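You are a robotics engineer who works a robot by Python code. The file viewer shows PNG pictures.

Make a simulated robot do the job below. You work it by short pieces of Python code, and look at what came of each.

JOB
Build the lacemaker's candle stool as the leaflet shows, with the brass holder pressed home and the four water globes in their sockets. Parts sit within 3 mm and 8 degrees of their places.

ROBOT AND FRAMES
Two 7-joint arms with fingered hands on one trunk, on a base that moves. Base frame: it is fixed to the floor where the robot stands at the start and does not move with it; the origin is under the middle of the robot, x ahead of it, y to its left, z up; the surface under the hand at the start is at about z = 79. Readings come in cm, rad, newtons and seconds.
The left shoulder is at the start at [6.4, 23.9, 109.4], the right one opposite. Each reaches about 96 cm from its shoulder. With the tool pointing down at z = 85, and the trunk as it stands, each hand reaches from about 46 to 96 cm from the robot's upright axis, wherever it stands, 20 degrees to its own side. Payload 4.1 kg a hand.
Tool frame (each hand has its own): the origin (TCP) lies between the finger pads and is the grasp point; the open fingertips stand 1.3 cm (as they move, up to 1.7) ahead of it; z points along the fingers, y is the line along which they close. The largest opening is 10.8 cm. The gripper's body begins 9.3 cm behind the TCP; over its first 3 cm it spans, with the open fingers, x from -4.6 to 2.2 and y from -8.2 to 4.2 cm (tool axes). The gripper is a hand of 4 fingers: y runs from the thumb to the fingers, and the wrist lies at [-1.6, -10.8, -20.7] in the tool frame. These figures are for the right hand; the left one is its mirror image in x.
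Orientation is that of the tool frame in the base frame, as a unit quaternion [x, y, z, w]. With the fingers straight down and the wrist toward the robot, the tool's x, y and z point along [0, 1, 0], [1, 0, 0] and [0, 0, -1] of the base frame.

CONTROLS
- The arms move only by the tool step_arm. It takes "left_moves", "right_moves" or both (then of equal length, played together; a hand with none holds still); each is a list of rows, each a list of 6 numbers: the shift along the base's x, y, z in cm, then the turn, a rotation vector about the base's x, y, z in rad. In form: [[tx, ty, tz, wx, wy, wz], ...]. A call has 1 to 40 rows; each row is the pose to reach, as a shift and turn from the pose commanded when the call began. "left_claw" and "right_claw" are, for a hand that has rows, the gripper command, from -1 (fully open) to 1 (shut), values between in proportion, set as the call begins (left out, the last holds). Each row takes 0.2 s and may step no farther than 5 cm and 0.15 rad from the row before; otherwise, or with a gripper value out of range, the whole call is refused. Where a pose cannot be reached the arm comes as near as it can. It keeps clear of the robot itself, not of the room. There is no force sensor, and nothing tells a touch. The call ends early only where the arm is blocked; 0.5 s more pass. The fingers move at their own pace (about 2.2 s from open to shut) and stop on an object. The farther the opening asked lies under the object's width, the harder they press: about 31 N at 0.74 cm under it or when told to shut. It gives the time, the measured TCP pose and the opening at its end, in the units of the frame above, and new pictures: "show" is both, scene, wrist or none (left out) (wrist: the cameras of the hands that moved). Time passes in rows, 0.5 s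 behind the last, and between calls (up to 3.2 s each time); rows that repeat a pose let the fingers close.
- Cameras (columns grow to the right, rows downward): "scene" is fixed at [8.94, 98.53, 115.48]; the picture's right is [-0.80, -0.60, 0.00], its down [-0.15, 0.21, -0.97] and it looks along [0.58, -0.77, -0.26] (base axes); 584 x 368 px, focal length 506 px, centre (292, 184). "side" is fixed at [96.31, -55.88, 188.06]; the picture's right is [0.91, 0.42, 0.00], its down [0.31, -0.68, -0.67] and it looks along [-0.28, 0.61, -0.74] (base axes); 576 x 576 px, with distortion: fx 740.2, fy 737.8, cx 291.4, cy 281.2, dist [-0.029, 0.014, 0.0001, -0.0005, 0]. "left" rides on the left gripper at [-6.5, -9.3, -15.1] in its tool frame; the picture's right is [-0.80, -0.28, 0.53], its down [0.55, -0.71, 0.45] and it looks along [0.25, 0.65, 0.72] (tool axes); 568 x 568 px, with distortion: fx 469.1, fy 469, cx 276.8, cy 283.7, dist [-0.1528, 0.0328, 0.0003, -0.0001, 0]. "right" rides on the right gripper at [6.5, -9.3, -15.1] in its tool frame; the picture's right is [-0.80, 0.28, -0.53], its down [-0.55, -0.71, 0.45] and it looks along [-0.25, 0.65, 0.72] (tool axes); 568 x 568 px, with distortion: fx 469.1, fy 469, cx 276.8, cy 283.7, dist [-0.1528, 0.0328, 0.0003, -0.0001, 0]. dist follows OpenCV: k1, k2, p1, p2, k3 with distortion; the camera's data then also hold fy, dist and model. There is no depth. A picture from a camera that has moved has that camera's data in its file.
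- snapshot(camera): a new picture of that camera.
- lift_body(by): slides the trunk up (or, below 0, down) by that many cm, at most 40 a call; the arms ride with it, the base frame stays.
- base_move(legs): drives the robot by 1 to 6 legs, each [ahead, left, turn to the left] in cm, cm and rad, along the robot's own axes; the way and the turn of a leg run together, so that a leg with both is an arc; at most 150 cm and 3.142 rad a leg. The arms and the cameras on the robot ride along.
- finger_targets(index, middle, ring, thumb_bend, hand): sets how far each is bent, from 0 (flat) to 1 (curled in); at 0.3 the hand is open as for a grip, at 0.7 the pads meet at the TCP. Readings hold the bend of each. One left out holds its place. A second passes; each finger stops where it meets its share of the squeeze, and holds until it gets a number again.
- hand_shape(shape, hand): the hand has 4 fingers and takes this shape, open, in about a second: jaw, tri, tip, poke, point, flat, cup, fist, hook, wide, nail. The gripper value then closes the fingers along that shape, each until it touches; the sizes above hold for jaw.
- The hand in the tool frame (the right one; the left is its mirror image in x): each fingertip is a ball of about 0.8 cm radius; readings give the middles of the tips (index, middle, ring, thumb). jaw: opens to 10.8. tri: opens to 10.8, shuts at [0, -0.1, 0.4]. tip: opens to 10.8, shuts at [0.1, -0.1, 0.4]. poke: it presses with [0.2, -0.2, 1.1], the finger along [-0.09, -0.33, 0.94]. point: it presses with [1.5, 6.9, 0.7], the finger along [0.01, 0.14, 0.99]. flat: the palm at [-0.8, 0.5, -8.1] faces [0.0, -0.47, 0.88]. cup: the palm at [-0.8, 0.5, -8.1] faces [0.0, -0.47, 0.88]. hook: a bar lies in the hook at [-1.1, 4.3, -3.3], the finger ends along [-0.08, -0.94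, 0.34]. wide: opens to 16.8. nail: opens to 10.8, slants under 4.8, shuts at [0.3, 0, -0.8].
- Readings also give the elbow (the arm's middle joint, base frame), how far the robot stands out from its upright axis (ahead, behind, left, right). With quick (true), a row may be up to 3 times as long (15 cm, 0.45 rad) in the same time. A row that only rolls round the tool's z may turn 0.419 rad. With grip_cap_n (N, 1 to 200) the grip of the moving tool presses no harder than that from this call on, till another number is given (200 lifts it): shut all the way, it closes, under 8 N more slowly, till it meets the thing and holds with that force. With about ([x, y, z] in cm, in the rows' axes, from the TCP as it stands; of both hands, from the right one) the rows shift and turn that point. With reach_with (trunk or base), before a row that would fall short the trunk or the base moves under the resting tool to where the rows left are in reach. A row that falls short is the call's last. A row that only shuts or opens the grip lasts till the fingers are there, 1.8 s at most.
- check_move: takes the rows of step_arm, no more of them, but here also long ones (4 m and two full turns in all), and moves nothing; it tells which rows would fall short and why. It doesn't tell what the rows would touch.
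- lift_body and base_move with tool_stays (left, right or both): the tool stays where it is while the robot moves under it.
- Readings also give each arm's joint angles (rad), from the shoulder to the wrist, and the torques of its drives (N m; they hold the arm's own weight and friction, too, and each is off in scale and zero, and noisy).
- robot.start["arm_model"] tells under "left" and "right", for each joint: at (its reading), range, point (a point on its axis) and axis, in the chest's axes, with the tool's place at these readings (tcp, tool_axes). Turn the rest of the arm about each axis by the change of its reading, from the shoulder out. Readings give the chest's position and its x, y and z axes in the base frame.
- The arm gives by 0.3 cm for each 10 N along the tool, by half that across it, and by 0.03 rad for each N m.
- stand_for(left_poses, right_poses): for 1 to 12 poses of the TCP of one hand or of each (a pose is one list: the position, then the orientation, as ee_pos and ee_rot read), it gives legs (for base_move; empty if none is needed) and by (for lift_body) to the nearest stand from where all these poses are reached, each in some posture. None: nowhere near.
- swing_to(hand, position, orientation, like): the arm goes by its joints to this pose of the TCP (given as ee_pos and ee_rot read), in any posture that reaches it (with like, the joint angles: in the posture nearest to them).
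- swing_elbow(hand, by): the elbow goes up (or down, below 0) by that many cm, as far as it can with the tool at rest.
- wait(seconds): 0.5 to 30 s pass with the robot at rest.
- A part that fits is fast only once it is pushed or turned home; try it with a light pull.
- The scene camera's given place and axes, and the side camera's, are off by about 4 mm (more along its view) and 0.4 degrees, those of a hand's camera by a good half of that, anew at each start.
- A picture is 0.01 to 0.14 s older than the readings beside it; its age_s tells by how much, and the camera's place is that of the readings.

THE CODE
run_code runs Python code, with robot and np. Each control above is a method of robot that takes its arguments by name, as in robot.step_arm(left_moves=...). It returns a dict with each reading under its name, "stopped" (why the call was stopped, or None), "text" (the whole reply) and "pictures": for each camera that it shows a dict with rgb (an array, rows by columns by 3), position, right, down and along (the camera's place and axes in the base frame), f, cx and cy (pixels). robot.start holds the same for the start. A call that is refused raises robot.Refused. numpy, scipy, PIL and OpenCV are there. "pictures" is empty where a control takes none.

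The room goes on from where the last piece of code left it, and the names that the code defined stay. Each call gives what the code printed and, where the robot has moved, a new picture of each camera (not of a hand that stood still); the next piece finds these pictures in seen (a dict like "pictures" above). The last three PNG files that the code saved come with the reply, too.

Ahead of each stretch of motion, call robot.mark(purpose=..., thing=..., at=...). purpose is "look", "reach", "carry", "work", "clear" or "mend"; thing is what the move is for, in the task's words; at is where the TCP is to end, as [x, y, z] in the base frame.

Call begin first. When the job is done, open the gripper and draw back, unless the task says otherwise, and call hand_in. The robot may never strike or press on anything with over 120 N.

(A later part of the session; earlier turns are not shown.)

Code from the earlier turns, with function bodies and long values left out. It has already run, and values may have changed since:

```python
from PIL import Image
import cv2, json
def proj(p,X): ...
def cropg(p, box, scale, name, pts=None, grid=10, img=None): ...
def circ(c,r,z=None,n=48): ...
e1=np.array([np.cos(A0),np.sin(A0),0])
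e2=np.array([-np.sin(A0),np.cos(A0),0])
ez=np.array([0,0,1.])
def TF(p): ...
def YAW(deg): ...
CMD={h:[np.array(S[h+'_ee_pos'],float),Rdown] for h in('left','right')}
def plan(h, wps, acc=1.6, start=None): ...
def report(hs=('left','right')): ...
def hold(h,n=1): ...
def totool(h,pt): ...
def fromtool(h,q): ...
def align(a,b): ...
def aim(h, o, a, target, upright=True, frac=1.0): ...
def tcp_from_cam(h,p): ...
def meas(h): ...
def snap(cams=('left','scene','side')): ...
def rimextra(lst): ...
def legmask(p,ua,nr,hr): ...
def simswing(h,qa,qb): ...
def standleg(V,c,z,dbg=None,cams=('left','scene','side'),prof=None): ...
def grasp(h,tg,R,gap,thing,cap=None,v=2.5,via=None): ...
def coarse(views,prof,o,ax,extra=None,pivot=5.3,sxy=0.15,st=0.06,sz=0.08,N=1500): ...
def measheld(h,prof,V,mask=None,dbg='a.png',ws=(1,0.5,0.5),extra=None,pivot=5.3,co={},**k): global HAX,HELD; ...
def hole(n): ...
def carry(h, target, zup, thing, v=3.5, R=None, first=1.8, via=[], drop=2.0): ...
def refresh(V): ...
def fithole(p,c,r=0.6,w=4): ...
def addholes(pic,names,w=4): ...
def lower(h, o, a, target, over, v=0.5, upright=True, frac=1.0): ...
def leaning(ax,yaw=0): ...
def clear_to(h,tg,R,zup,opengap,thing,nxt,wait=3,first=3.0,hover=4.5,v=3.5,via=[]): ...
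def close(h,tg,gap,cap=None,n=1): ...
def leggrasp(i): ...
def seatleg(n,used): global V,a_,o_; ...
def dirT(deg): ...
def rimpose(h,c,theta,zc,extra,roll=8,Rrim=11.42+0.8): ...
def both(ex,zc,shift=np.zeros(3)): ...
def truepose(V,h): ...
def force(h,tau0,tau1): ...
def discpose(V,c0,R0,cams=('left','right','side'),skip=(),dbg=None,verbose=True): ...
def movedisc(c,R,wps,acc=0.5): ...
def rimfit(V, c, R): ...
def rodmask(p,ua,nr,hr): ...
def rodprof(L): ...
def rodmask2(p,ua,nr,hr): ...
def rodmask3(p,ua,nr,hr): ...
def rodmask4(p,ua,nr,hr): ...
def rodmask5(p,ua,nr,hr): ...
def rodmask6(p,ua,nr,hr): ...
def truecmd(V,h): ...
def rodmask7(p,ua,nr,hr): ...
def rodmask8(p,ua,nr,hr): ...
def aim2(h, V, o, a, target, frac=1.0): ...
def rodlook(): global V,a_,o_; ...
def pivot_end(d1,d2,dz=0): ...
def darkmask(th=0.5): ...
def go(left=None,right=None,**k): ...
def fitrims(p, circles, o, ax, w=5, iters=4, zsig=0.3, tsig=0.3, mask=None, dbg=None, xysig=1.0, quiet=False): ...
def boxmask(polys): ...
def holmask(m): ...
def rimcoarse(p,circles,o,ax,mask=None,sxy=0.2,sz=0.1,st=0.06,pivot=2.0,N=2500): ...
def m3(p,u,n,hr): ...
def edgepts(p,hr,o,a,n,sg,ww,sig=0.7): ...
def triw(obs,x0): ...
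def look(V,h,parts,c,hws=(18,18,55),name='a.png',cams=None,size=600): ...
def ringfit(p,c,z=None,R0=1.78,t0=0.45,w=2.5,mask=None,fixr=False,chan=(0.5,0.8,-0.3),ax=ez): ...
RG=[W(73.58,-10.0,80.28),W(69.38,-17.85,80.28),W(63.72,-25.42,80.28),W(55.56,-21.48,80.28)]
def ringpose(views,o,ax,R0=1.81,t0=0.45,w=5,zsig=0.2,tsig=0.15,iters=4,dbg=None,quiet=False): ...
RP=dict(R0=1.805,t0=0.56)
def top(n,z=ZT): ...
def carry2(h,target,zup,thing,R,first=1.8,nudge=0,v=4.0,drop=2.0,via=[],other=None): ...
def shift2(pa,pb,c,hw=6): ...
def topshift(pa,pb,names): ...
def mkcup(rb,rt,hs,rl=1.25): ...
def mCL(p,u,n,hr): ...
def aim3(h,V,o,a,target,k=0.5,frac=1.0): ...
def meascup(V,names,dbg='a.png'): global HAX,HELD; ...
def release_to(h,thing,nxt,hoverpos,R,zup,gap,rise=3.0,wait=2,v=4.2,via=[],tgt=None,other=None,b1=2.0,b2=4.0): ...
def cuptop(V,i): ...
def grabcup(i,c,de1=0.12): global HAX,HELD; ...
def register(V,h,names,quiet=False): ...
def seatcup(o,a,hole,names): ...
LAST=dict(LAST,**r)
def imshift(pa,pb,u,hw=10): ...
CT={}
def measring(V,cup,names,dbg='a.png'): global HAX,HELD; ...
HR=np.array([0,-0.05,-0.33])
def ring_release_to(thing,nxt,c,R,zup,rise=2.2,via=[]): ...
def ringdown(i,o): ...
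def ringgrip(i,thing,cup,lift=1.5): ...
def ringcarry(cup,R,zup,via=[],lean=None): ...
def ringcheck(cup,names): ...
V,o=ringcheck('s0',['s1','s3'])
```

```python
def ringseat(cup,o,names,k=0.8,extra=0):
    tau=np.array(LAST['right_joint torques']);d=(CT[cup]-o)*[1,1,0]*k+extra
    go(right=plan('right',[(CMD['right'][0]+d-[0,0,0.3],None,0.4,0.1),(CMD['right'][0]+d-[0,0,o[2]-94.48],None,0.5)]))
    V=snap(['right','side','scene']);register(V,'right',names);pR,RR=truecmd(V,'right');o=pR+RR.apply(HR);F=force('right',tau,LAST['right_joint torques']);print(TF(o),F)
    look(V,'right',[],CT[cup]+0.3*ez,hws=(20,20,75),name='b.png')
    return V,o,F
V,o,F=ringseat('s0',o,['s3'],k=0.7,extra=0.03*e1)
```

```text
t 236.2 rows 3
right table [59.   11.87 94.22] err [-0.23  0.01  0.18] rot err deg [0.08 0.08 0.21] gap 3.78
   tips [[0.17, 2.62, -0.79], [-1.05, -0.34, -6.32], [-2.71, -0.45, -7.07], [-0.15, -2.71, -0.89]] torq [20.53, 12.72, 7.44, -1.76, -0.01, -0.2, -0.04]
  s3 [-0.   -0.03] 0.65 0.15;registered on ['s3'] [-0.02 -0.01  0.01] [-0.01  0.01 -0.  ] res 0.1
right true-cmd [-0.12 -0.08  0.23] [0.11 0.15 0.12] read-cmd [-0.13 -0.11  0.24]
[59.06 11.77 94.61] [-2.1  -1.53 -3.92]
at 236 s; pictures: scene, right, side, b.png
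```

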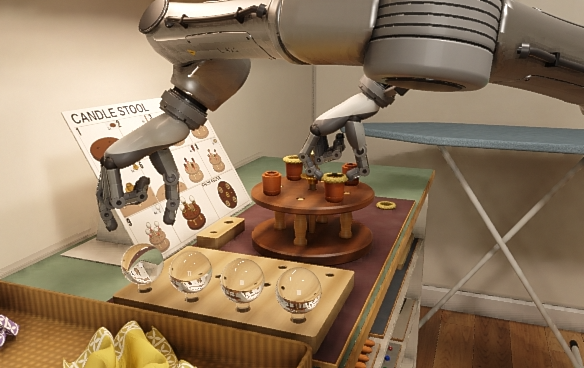

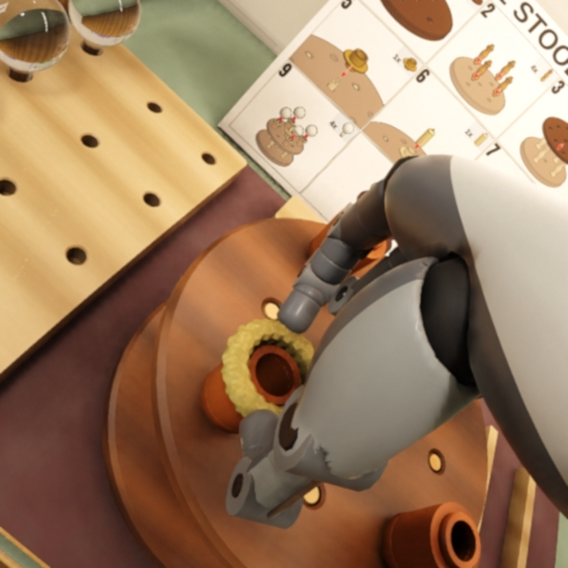

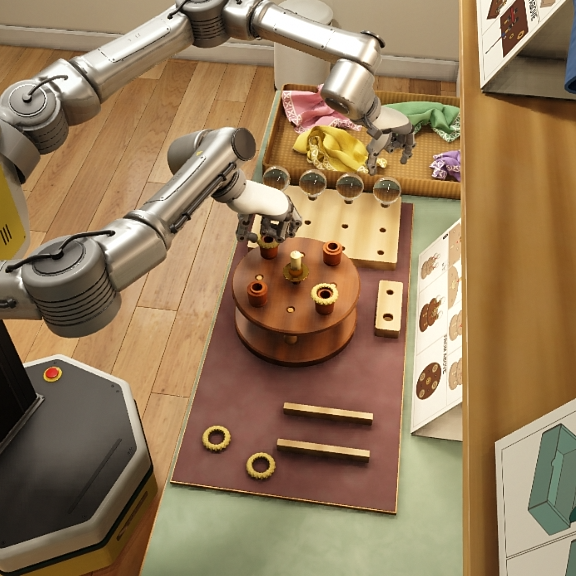

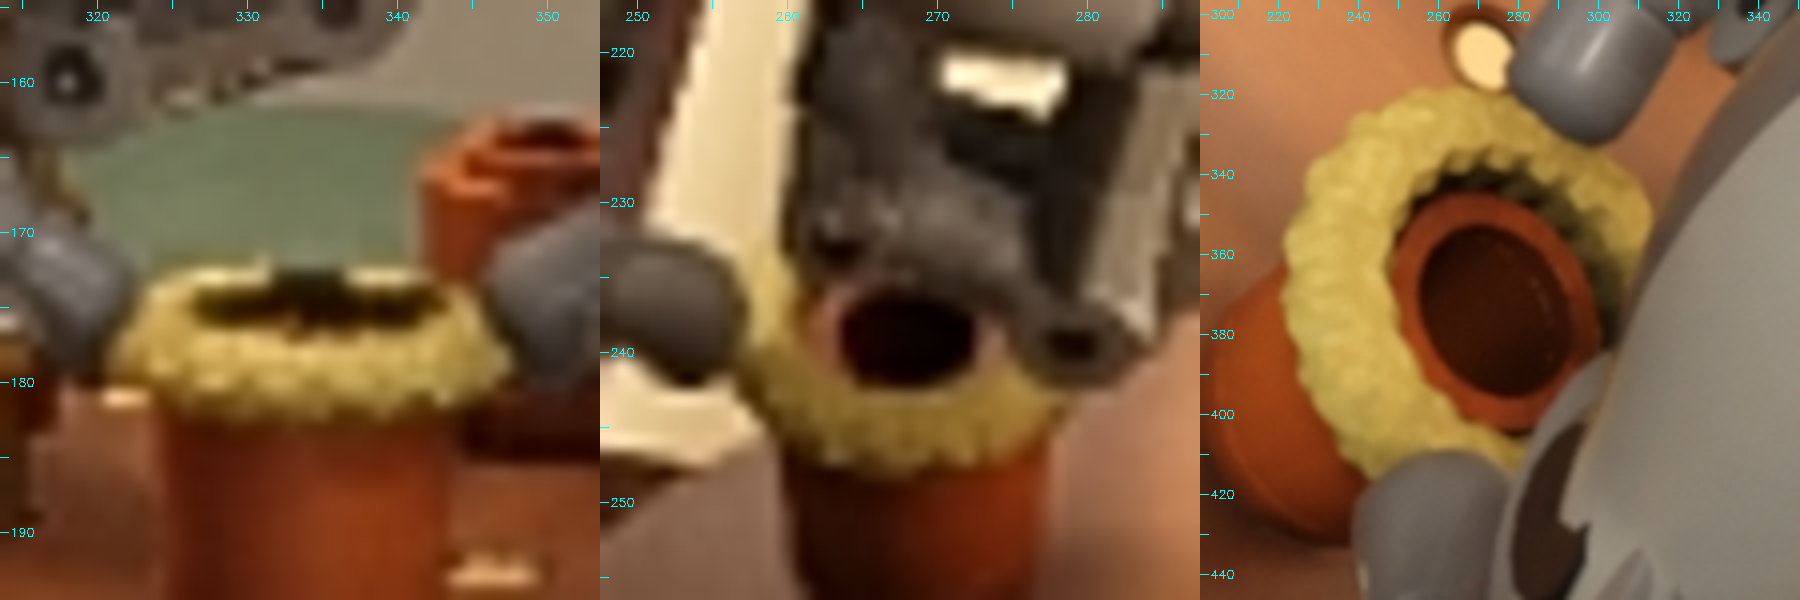

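```python
ring_release_to('second ring','third ring',RG[2],YAW(-10),101.0)
V=snap(['right','side','scene']);report(['right'])
o,a=ringpose([(V['right'],1)],RG[2]+[0,0,0.08],ez,w=8,zsig=0.02,tsig=0.02,**RP);t=totool('right',o);print(t)
look(V,'right',[],CT['s0']+0.3*ez,hws=(20,20),name='b.png',cams=('scene','side'))
assert abs(t[0])<0.6 and abs(t[1])<0.6
V,o=ringdown(2,o)
```

```text
right table [ 63.84 -25.46  82.5 ] err [-0.13 -0.13  0.2 ] rot err deg [0.14 0.15 0.12] gap 4.78
   tips [[0.03, 3.08, -0.86], [-0.97, -0.36, -5.1], [-2.64, -0.86, -5.98], [-0.18, -3.2, -0.91]] torq [26.53, 9.96, 9.79, -1.3, -0.06, -0.31, 0.03]
ring [ 63.73 -25.46  80.36] tilt [ 0.3  -0.95] res 0.4 [122]
[-0.02 -0.1   2.14]
t 244.0 rows 5
right table [ 63.69 -25.29  79.84] err [-0.25 -0.02  0.14] rot err deg [ 0.22 -0.13  0.2 ] gap 4.8
   tips [[0.03, 3.08, -0.86], [-0.97, -0.36, -5.1], [-2.64, -0.86, -5.98], [-0.18, -3.2, -0.91]] torq [22.13, 8.86, 6.98, 0.12, 0.25, -0.23, 0.0]
[-2.98  0.48 -5.76] [ 63.84 -25.46  79.99]
ring [ 63.8  -25.52  80.12] tilt [-0.61 -1.97] res 0.4 [97]
[-0.07 -0.03 -0.13]
at 244 s; pictures: scene, right, side, b.png, a.png
```

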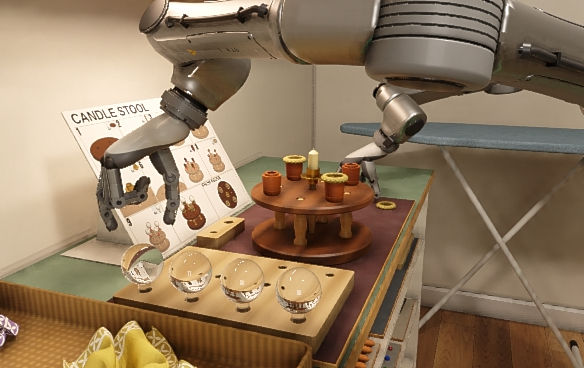

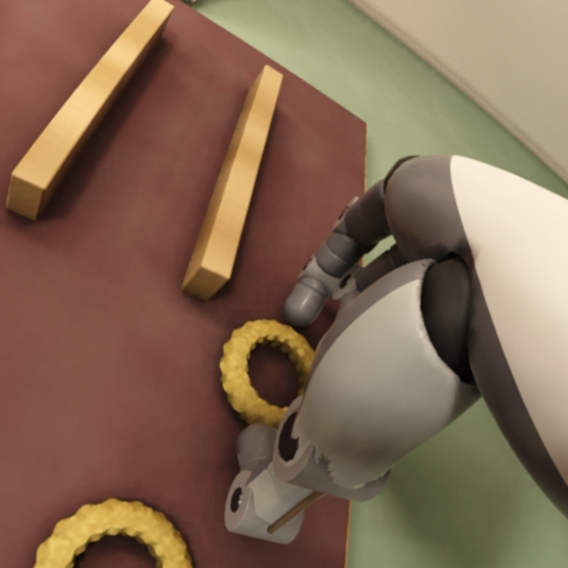

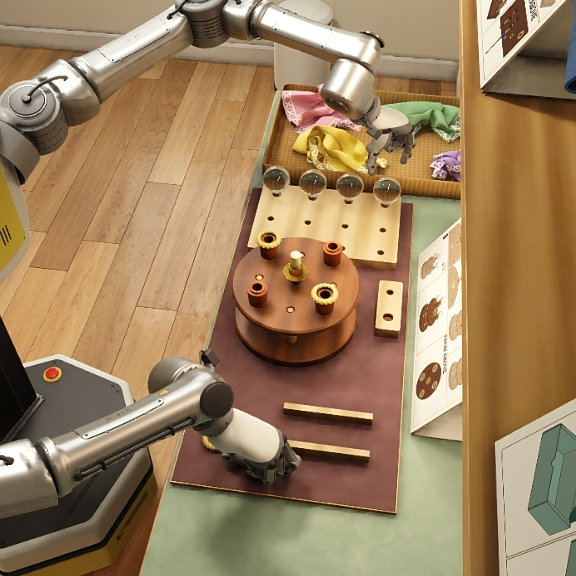

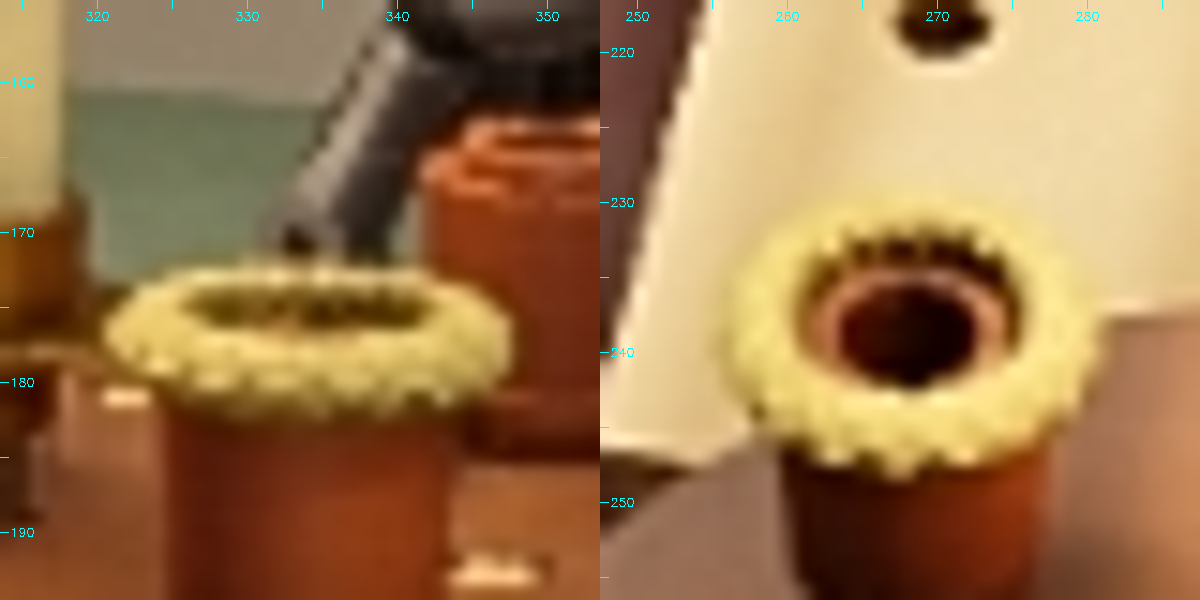

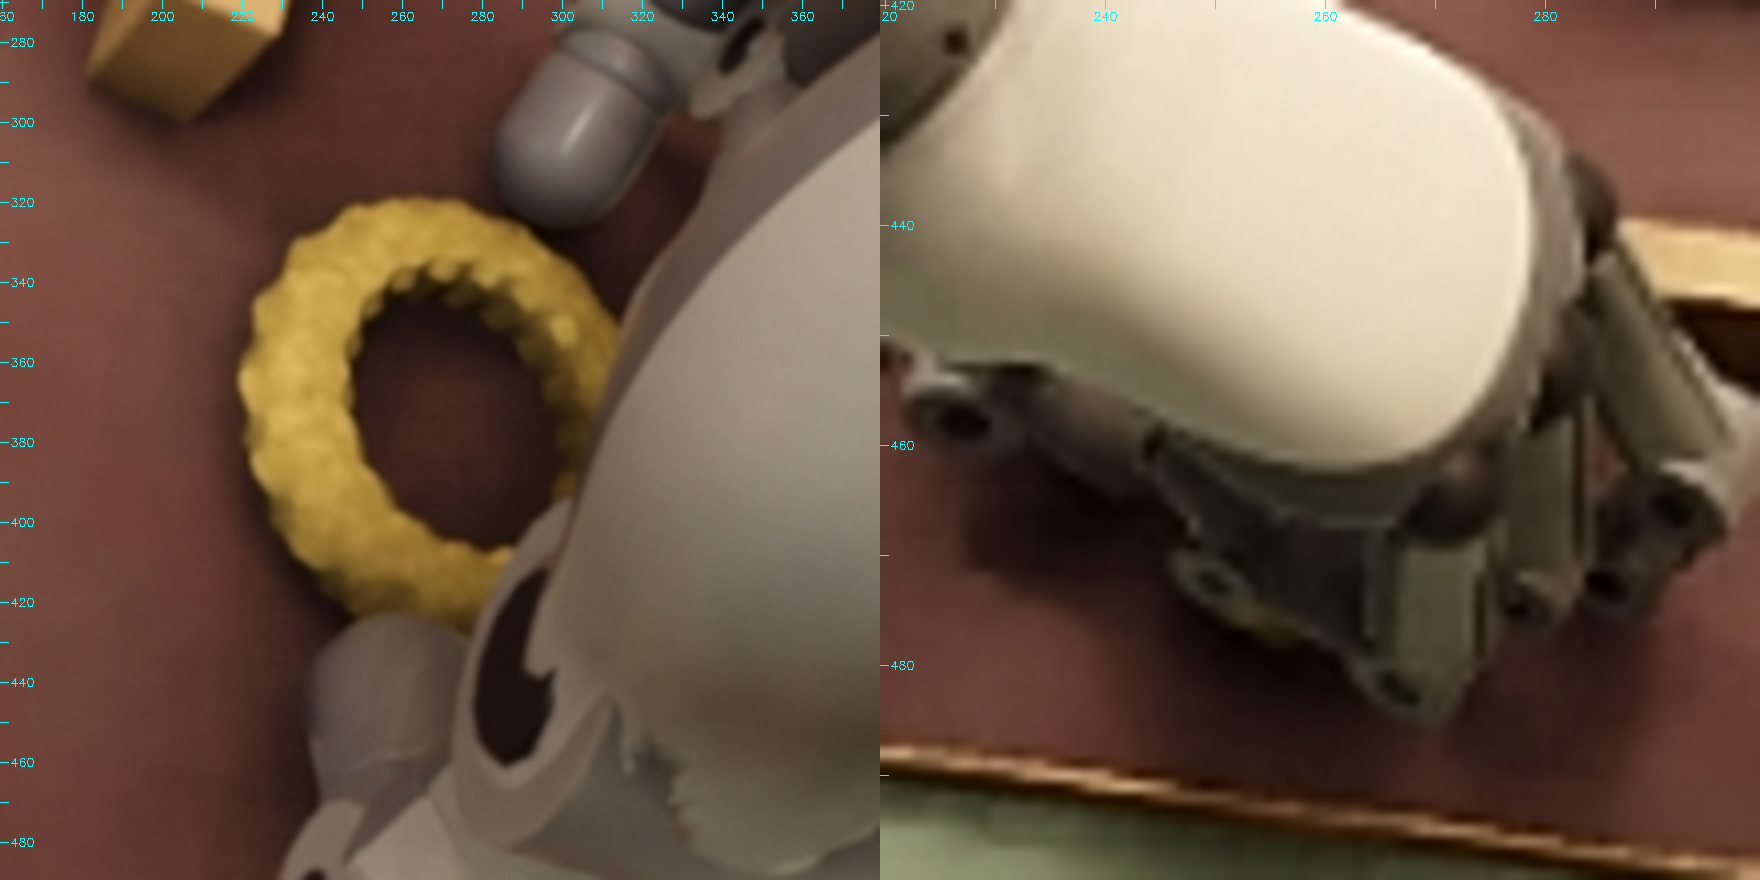

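```python
V,o,a=ringgrip(2,'third ring','s2')
t=totool('right',o);assert 3.5<LAST['right_finger_gap']<4.0 and abs(t[0])<0.3 and abs(t[1])<0.3 and t[2]<0.15
ringcarry('s2',YAW(-15),100.0)
V,o=ringcheck('s2',['s1','s5'])
```

```text
gap 3.99
t 245.8 rows 3
right table [ 63.63 -25.31  81.32] err [-0.31 -0.04  0.12] rot err deg [0.26 0.02 0.04] gap 3.71
   tips [[0.08, 2.5, -0.8], [-0.9, -0.41, -5.99], [-2.68, -0.58, -6.86], [-0.06, -2.74, -0.84]] torq [26.27, 9.38, 8.98, -0.95, 0.0, -0.41, 0.0]
ring [ 63.95 -25.44  81.27] tilt [ 0.16 -3.19] res 0.49 [90]
[-0.05  0.07  0.01]
t 249.9 rows 18
right table [70.65 11.92 95.11] err [-0.13  0.2  -0.04] rot err deg [-0.06  0.1   0.17] gap 3.64
   tips [[0.08, 2.5, -0.8], [-0.99, -0.31, -6.2], [-2.74, -0.5, -6.92], [-0.06, -2.74, -0.84]] torq [22.97, 16.13, 5.1, -3.16, -0.08, -0.31, -0.06]
  s1 [ 0.03 -0.03] 0.68 0.26;  s5 [0.09 0.27] 0.87 0.34;registered on ['s1'] [-0.02  0.01 -0.01] [ 0.01  0.01 -0.  ] res 0.1
right true-cmd [-0.11  0.03  0.12] [ 0.02  0.09 -0.  ] read-cmd [-0.08  0.01  0.13]
ring [70.63 11.77 95.6 ] cup [70.6  11.74 94.49]
at 250 s; pictures: scene, right, side, a.png, b.png
```

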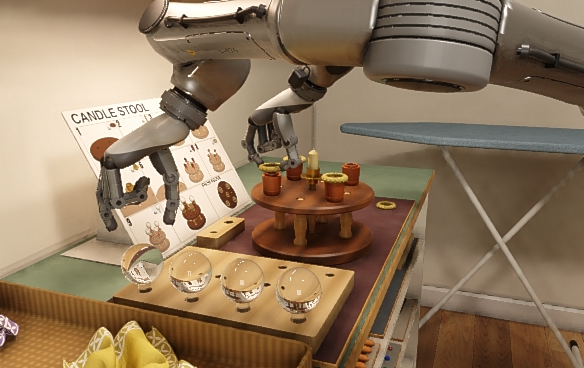

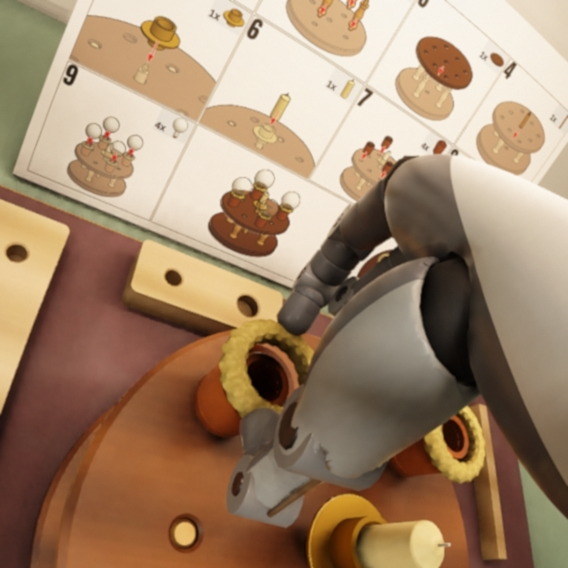

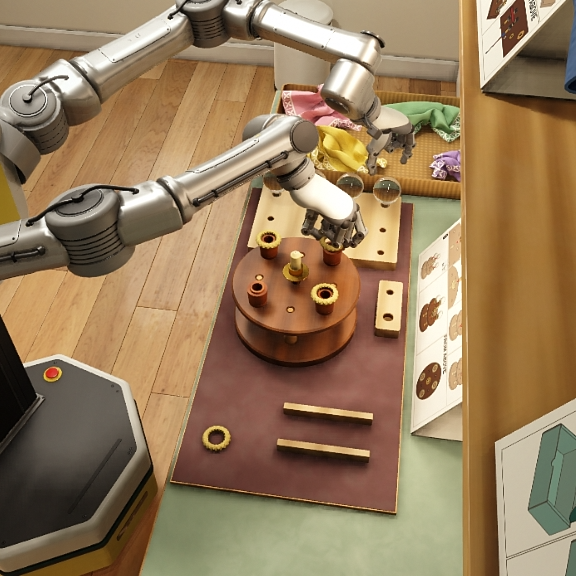

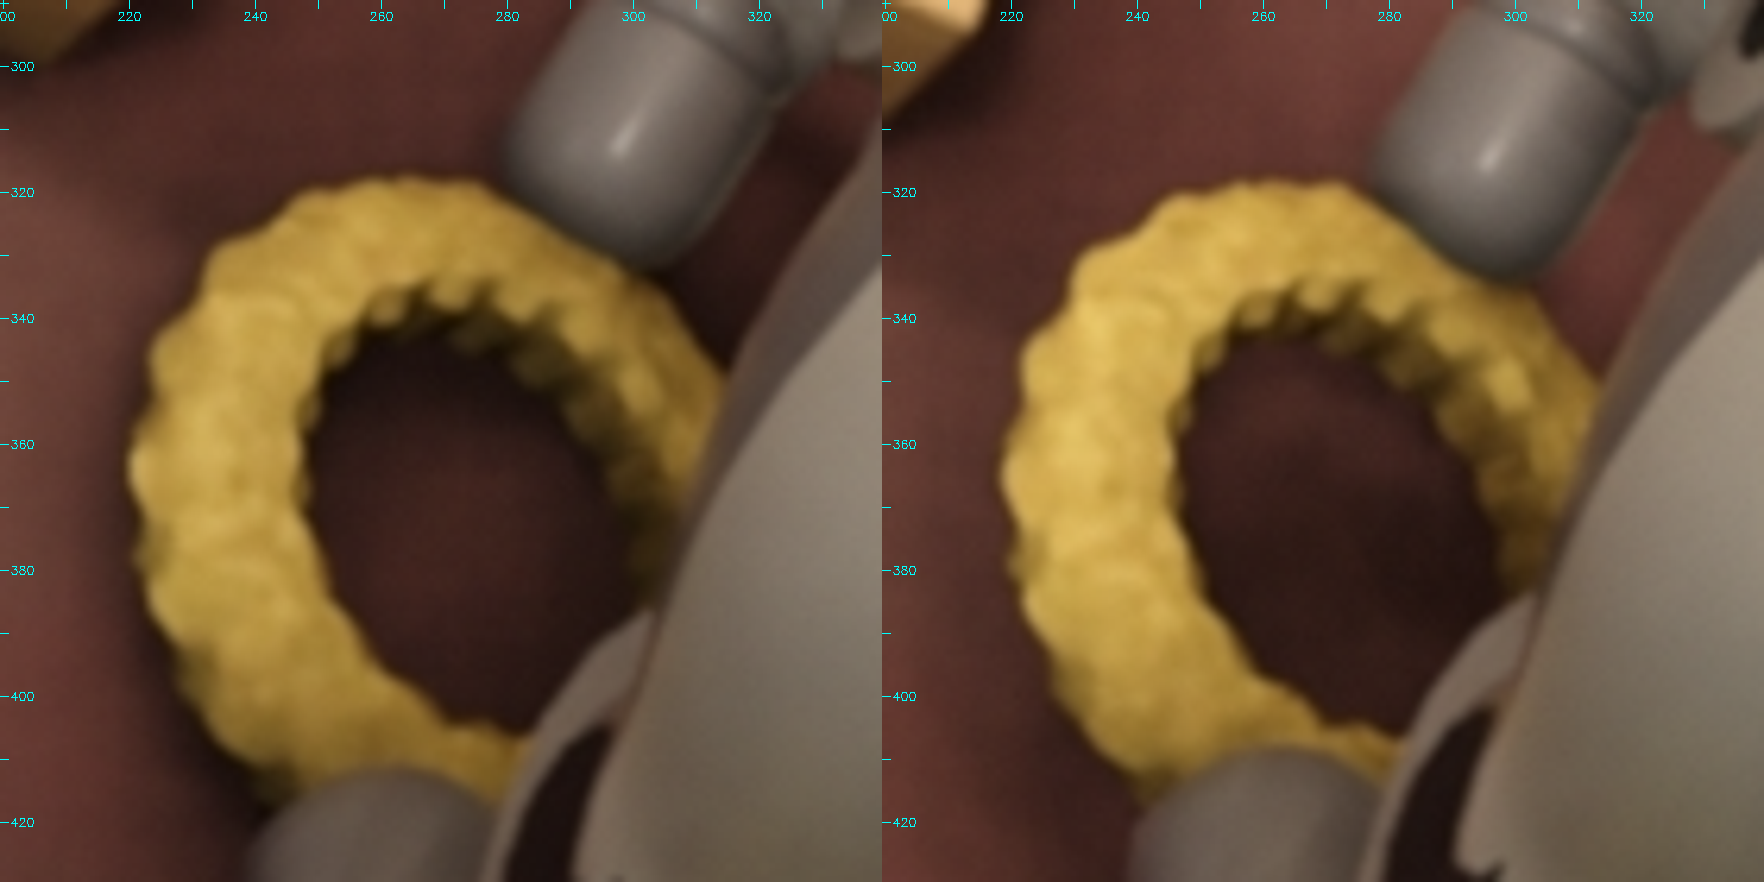

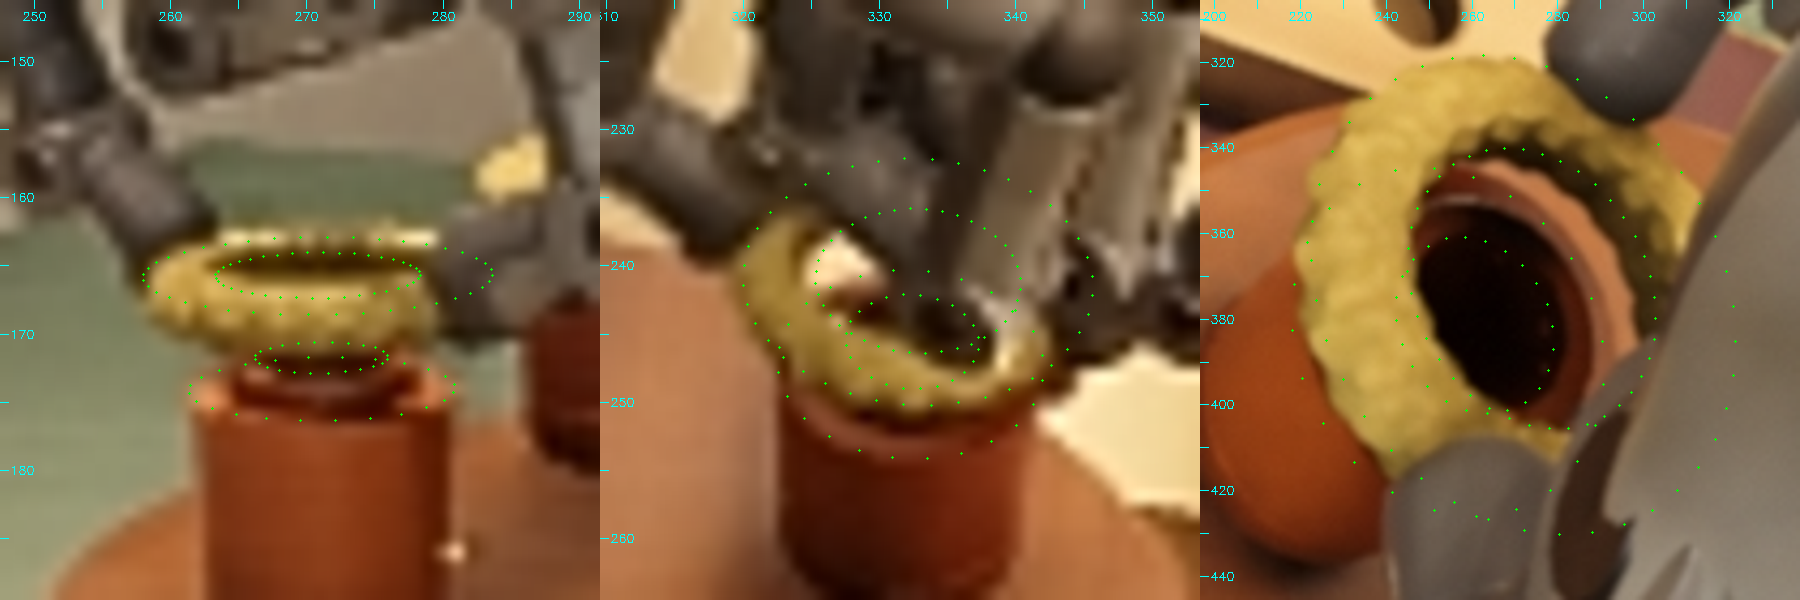

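```python
o[2]-=0.1
V,o,F=ringseat('s2',o,['s1'],k=0.3,extra=0.03*e1-0.03*e2)
```

```text
t 250.9 rows 3
right table [70.65 11.76 94.11] err [-0.15  0.08 -0.02] rot err deg [0.1  0.06 0.17] gap 3.64
   tips [[0.08, 2.5, -0.8], [-0.99, -0.31, -6.2], [-2.74, -0.5, -6.92], [-0.06, -2.74, -0.84]] torq [23.07, 16.74, 4.44, -3.4, -0.09, -0.33, -0.12]
  s1 [0.07 0.1 ] 0.67 0.25;registered on ['s1'] [ 0.07  0.06 -0.02] [ 0.03 -0.03  0.02] res 0.2
right true-cmd [-0.15  0.03  0.23] [-0.01  0.16  0.04] read-cmd [-0.08  0.11  0.21]
[70.6  11.73 94.69] [ 0.34 -0.82  0.08]
at 251 s; pictures: scene, right, side, b.png
```

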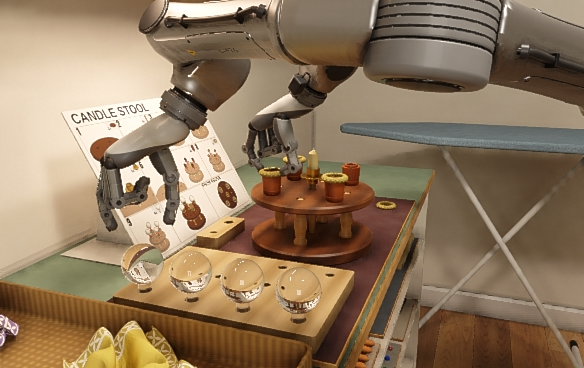

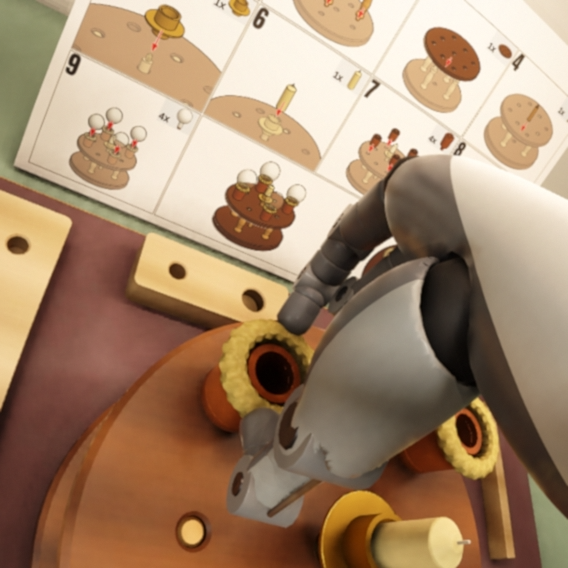

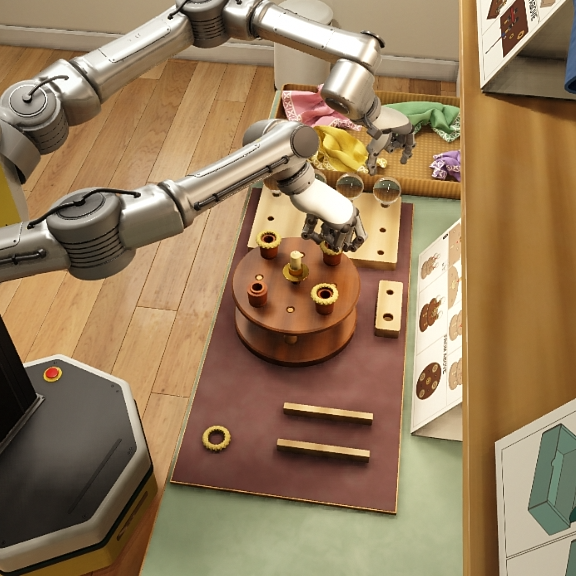

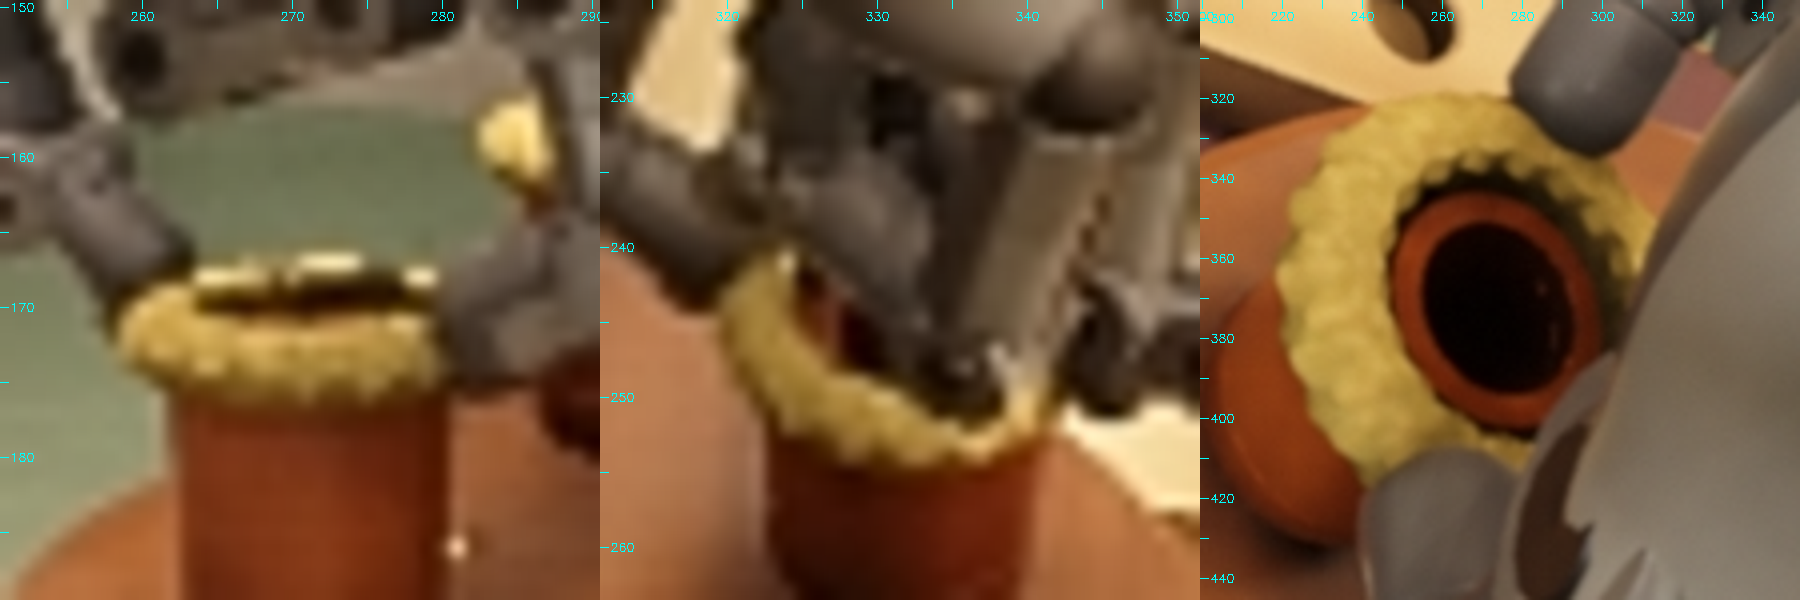

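```python
ring_release_to('third ring','fourth ring',RG[3],YAW(-5),101.0)
V=snap(['right','side','scene']);report(['right'])
o,a=ringpose([(V['right'],1)],RG[3]+[0,0,0.08],ez,w=8,zsig=0.02,tsig=0.02,**RP);t=totool('right',o);print(t)
look(V,'right',[],CT['s2']+0.3*ez,hws=(20,20),name='b.png',cams=('scene','side'))
assert abs(t[0])<0.6 and abs(t[1])<0.6
V,o=ringdown(3,o)
```

```text
right table [ 55.67 -21.49  82.45] err [-0.13 -0.11  0.15] rot err deg [-0.08  0.04 -0.15] gap 4.85
   tips [[0.04, 3.25, -0.82], [-0.97, -0.39, -5.1], [-2.75, -0.68, -6.0], [-0.21, -3.24, -0.93]] torq [24.11, 9.4, 8.78, -0.34, -0.2, -0.29, 0.01]
ring [ 55.62 -21.51  80.36] tilt [ 1.23 -0.85] res 0.4 [133]
[-0.01 -0.04  2.09]
t 259.0 rows 5
right table [ 55.61 -21.26  79.96] err [-0.15  0.06  0.26] rot err deg [ 0.    0.   -0.17] gap 4.78
   tips [[0.04, 3.25, -0.82], [-0.97, -0.39, -5.1], [-2.75, -0.68, -6.0], [-0.21, -3.24, -0.93]] torq [21.52, 7.54, 7.35, 0.53, 0.16, -0.24, -0.02]
[-0.6   1.95 -4.93] [ 55.58 -21.39  80.01]
ring [ 55.68 -21.61  80.17] tilt [-0.55 -2.16] res 0.48 [92]
[-0.21  0.12 -0.16]
at 259 s; pictures: scene, right, side, b.png, a.png
```

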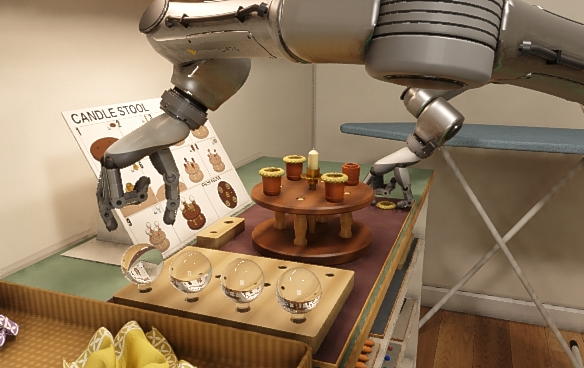

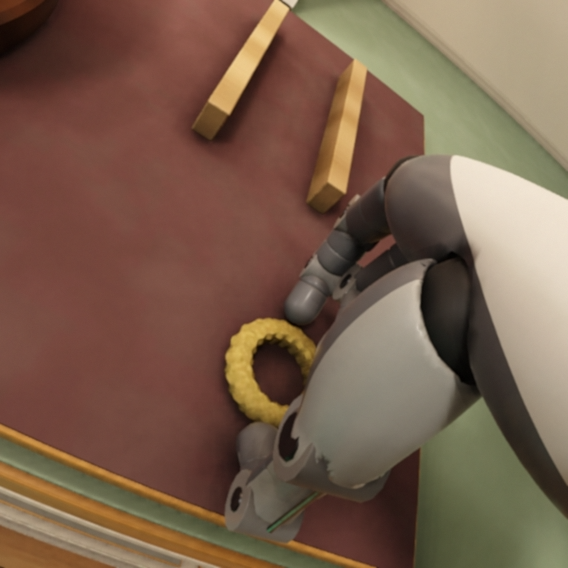

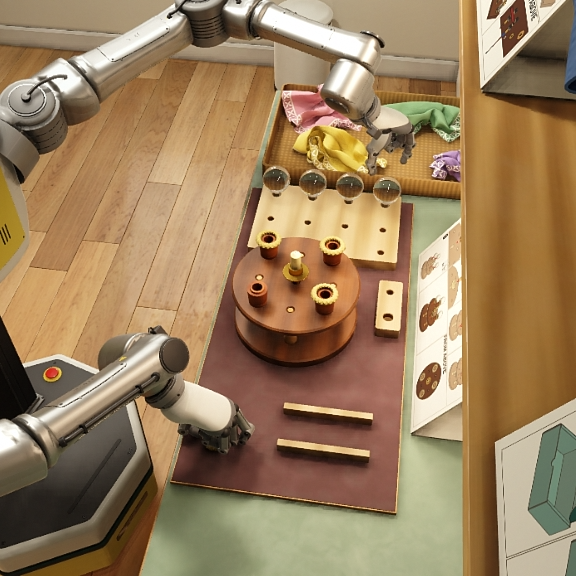

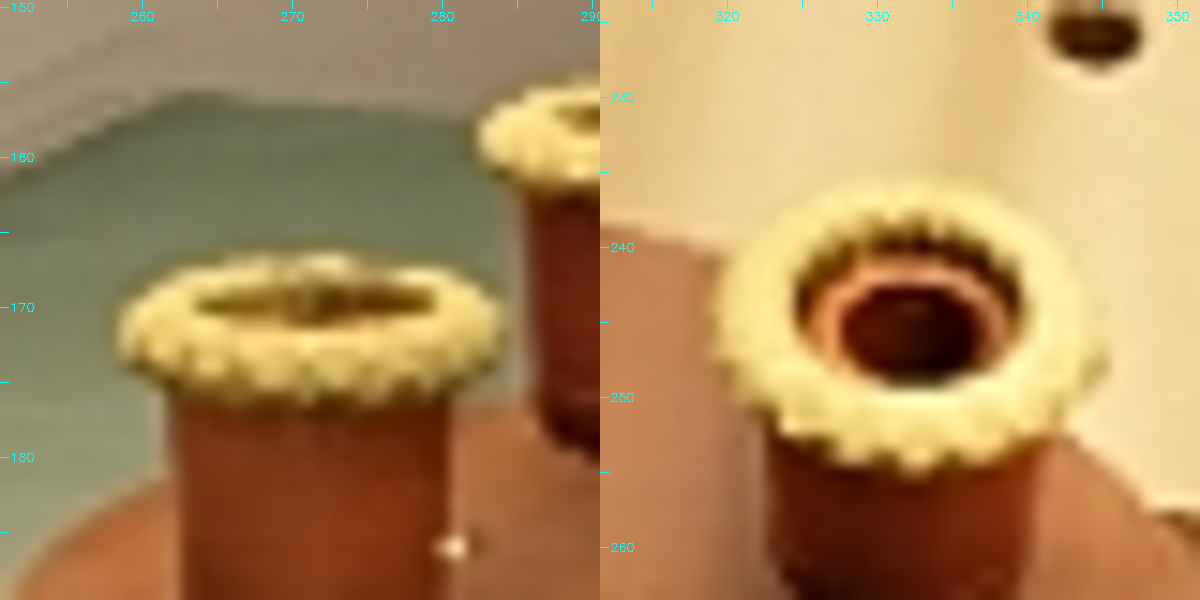

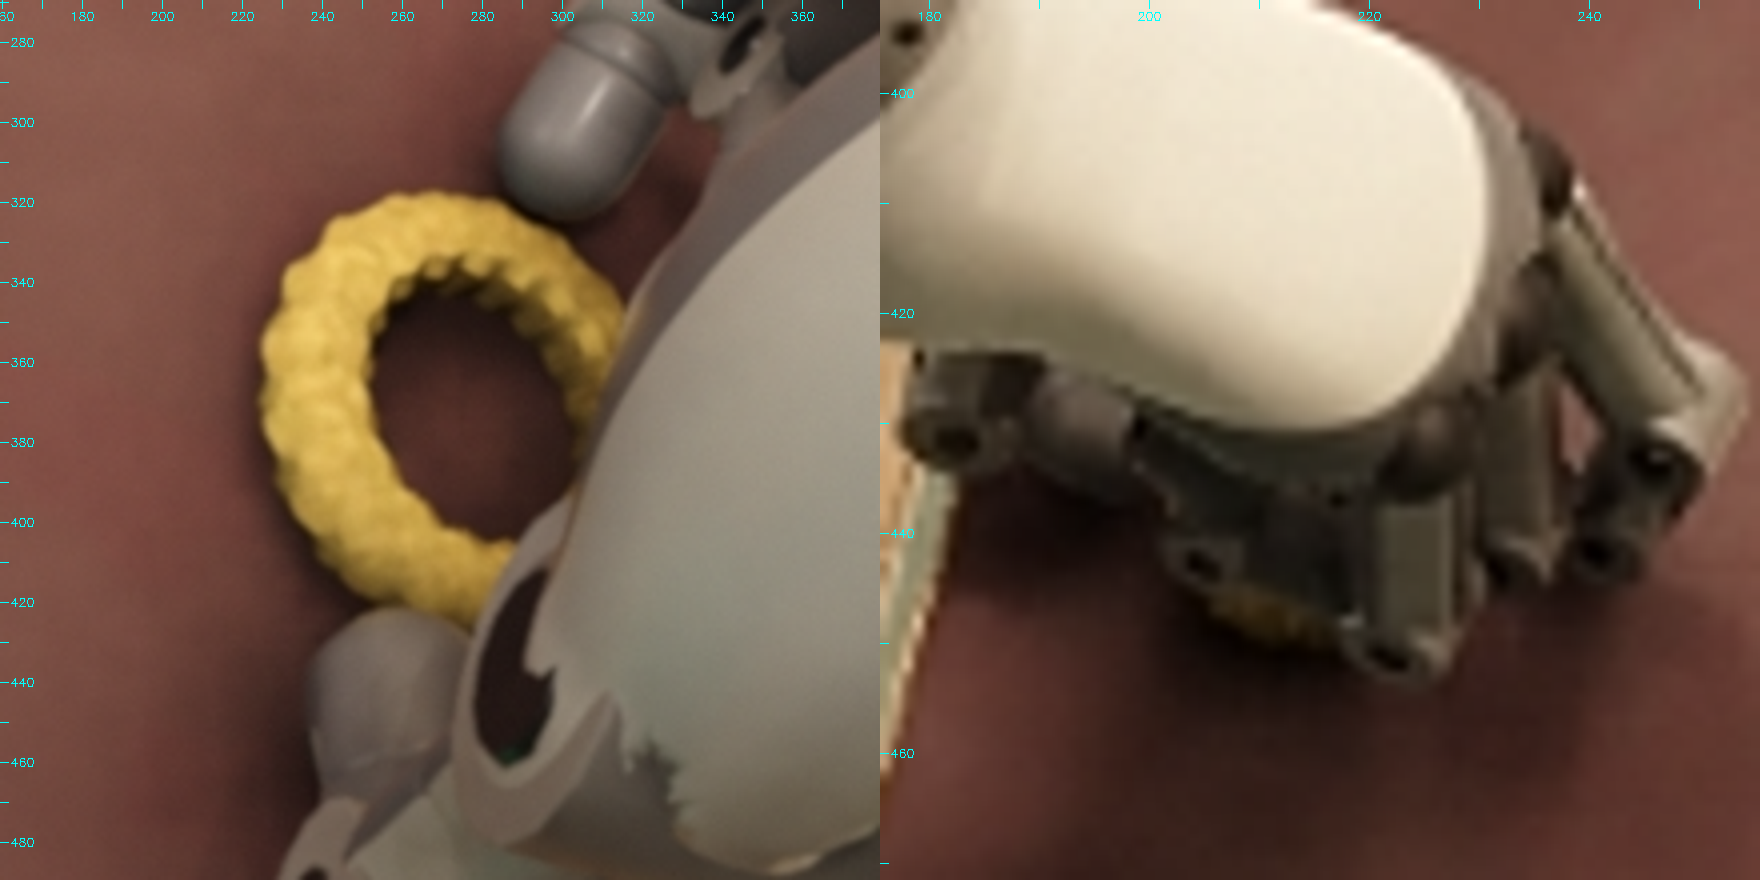

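```python
V,o,a=ringgrip(3,'fourth ring','s6')
t=totool('right',o);assert 3.5<LAST['right_finger_gap']<4.0 and abs(t[0])<0.35 and abs(t[1])<0.3 and t[2]<0.15
HR=np.array([t[0]+0.06,-0.05,-0.33])
ringcarry('s6',YAW(-3),96.8)
V,o=ringcheck('s6',['s3','s7'])
```

```text
gap 4.16
gap 3.94
t 261.8 rows 3
right table [ 55.41 -21.25  81.23] err [-0.35  0.06  0.03] rot err deg [ 0.09  0.06 -0.17] gap 3.74
   tips [[0.16, 2.64, -0.78], [-0.9, -0.41, -6.07], [-2.73, -0.64, -6.92], [-0.13, -2.7, -0.93]] torq [22.66, 7.36, 9.11, -0.87, -0.17, -0.19, 0.08]
ring [ 55.77 -21.58  81.35] tilt [ 0.72 -2.83] res 0.45 [87]
[-0.24  0.16  0.11]
t 264.7 rows 12
right table [59.04  0.27 95.13] err [-0.14 -0.07 -0.02] rot err deg [-0.28 -0.2  -0.13] gap 3.73
   tips [[0.07, 2.53, -0.79], [-0.9, -0.26, -6.19], [-2.74, -0.53, -6.99], [-0.13, -2.7, -0.93]] torq [22.48, 11.72, 8.64, -3.61, -0.27, -0.35, 0.02]
  s3 [-0.05  0.  ] 0.67 0.16;  s7 [ 0.04 -0.06] 0.77 0.13;registered on ['s3', 's7'] [-0.02 -0.01  0.09] [ 0.01  0.02 -0.02] res 1.2
right true-cmd [ 0.02 -0.21 -0.07] [-0.18 -0.08 -0.15] read-cmd [-0.04 -0.22  0.  ]
ring [59.14 -0.05 95.41] cup [58.99  0.16 94.49]
at 265 s; pictures: scene, right, side, a.png, b.png
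```

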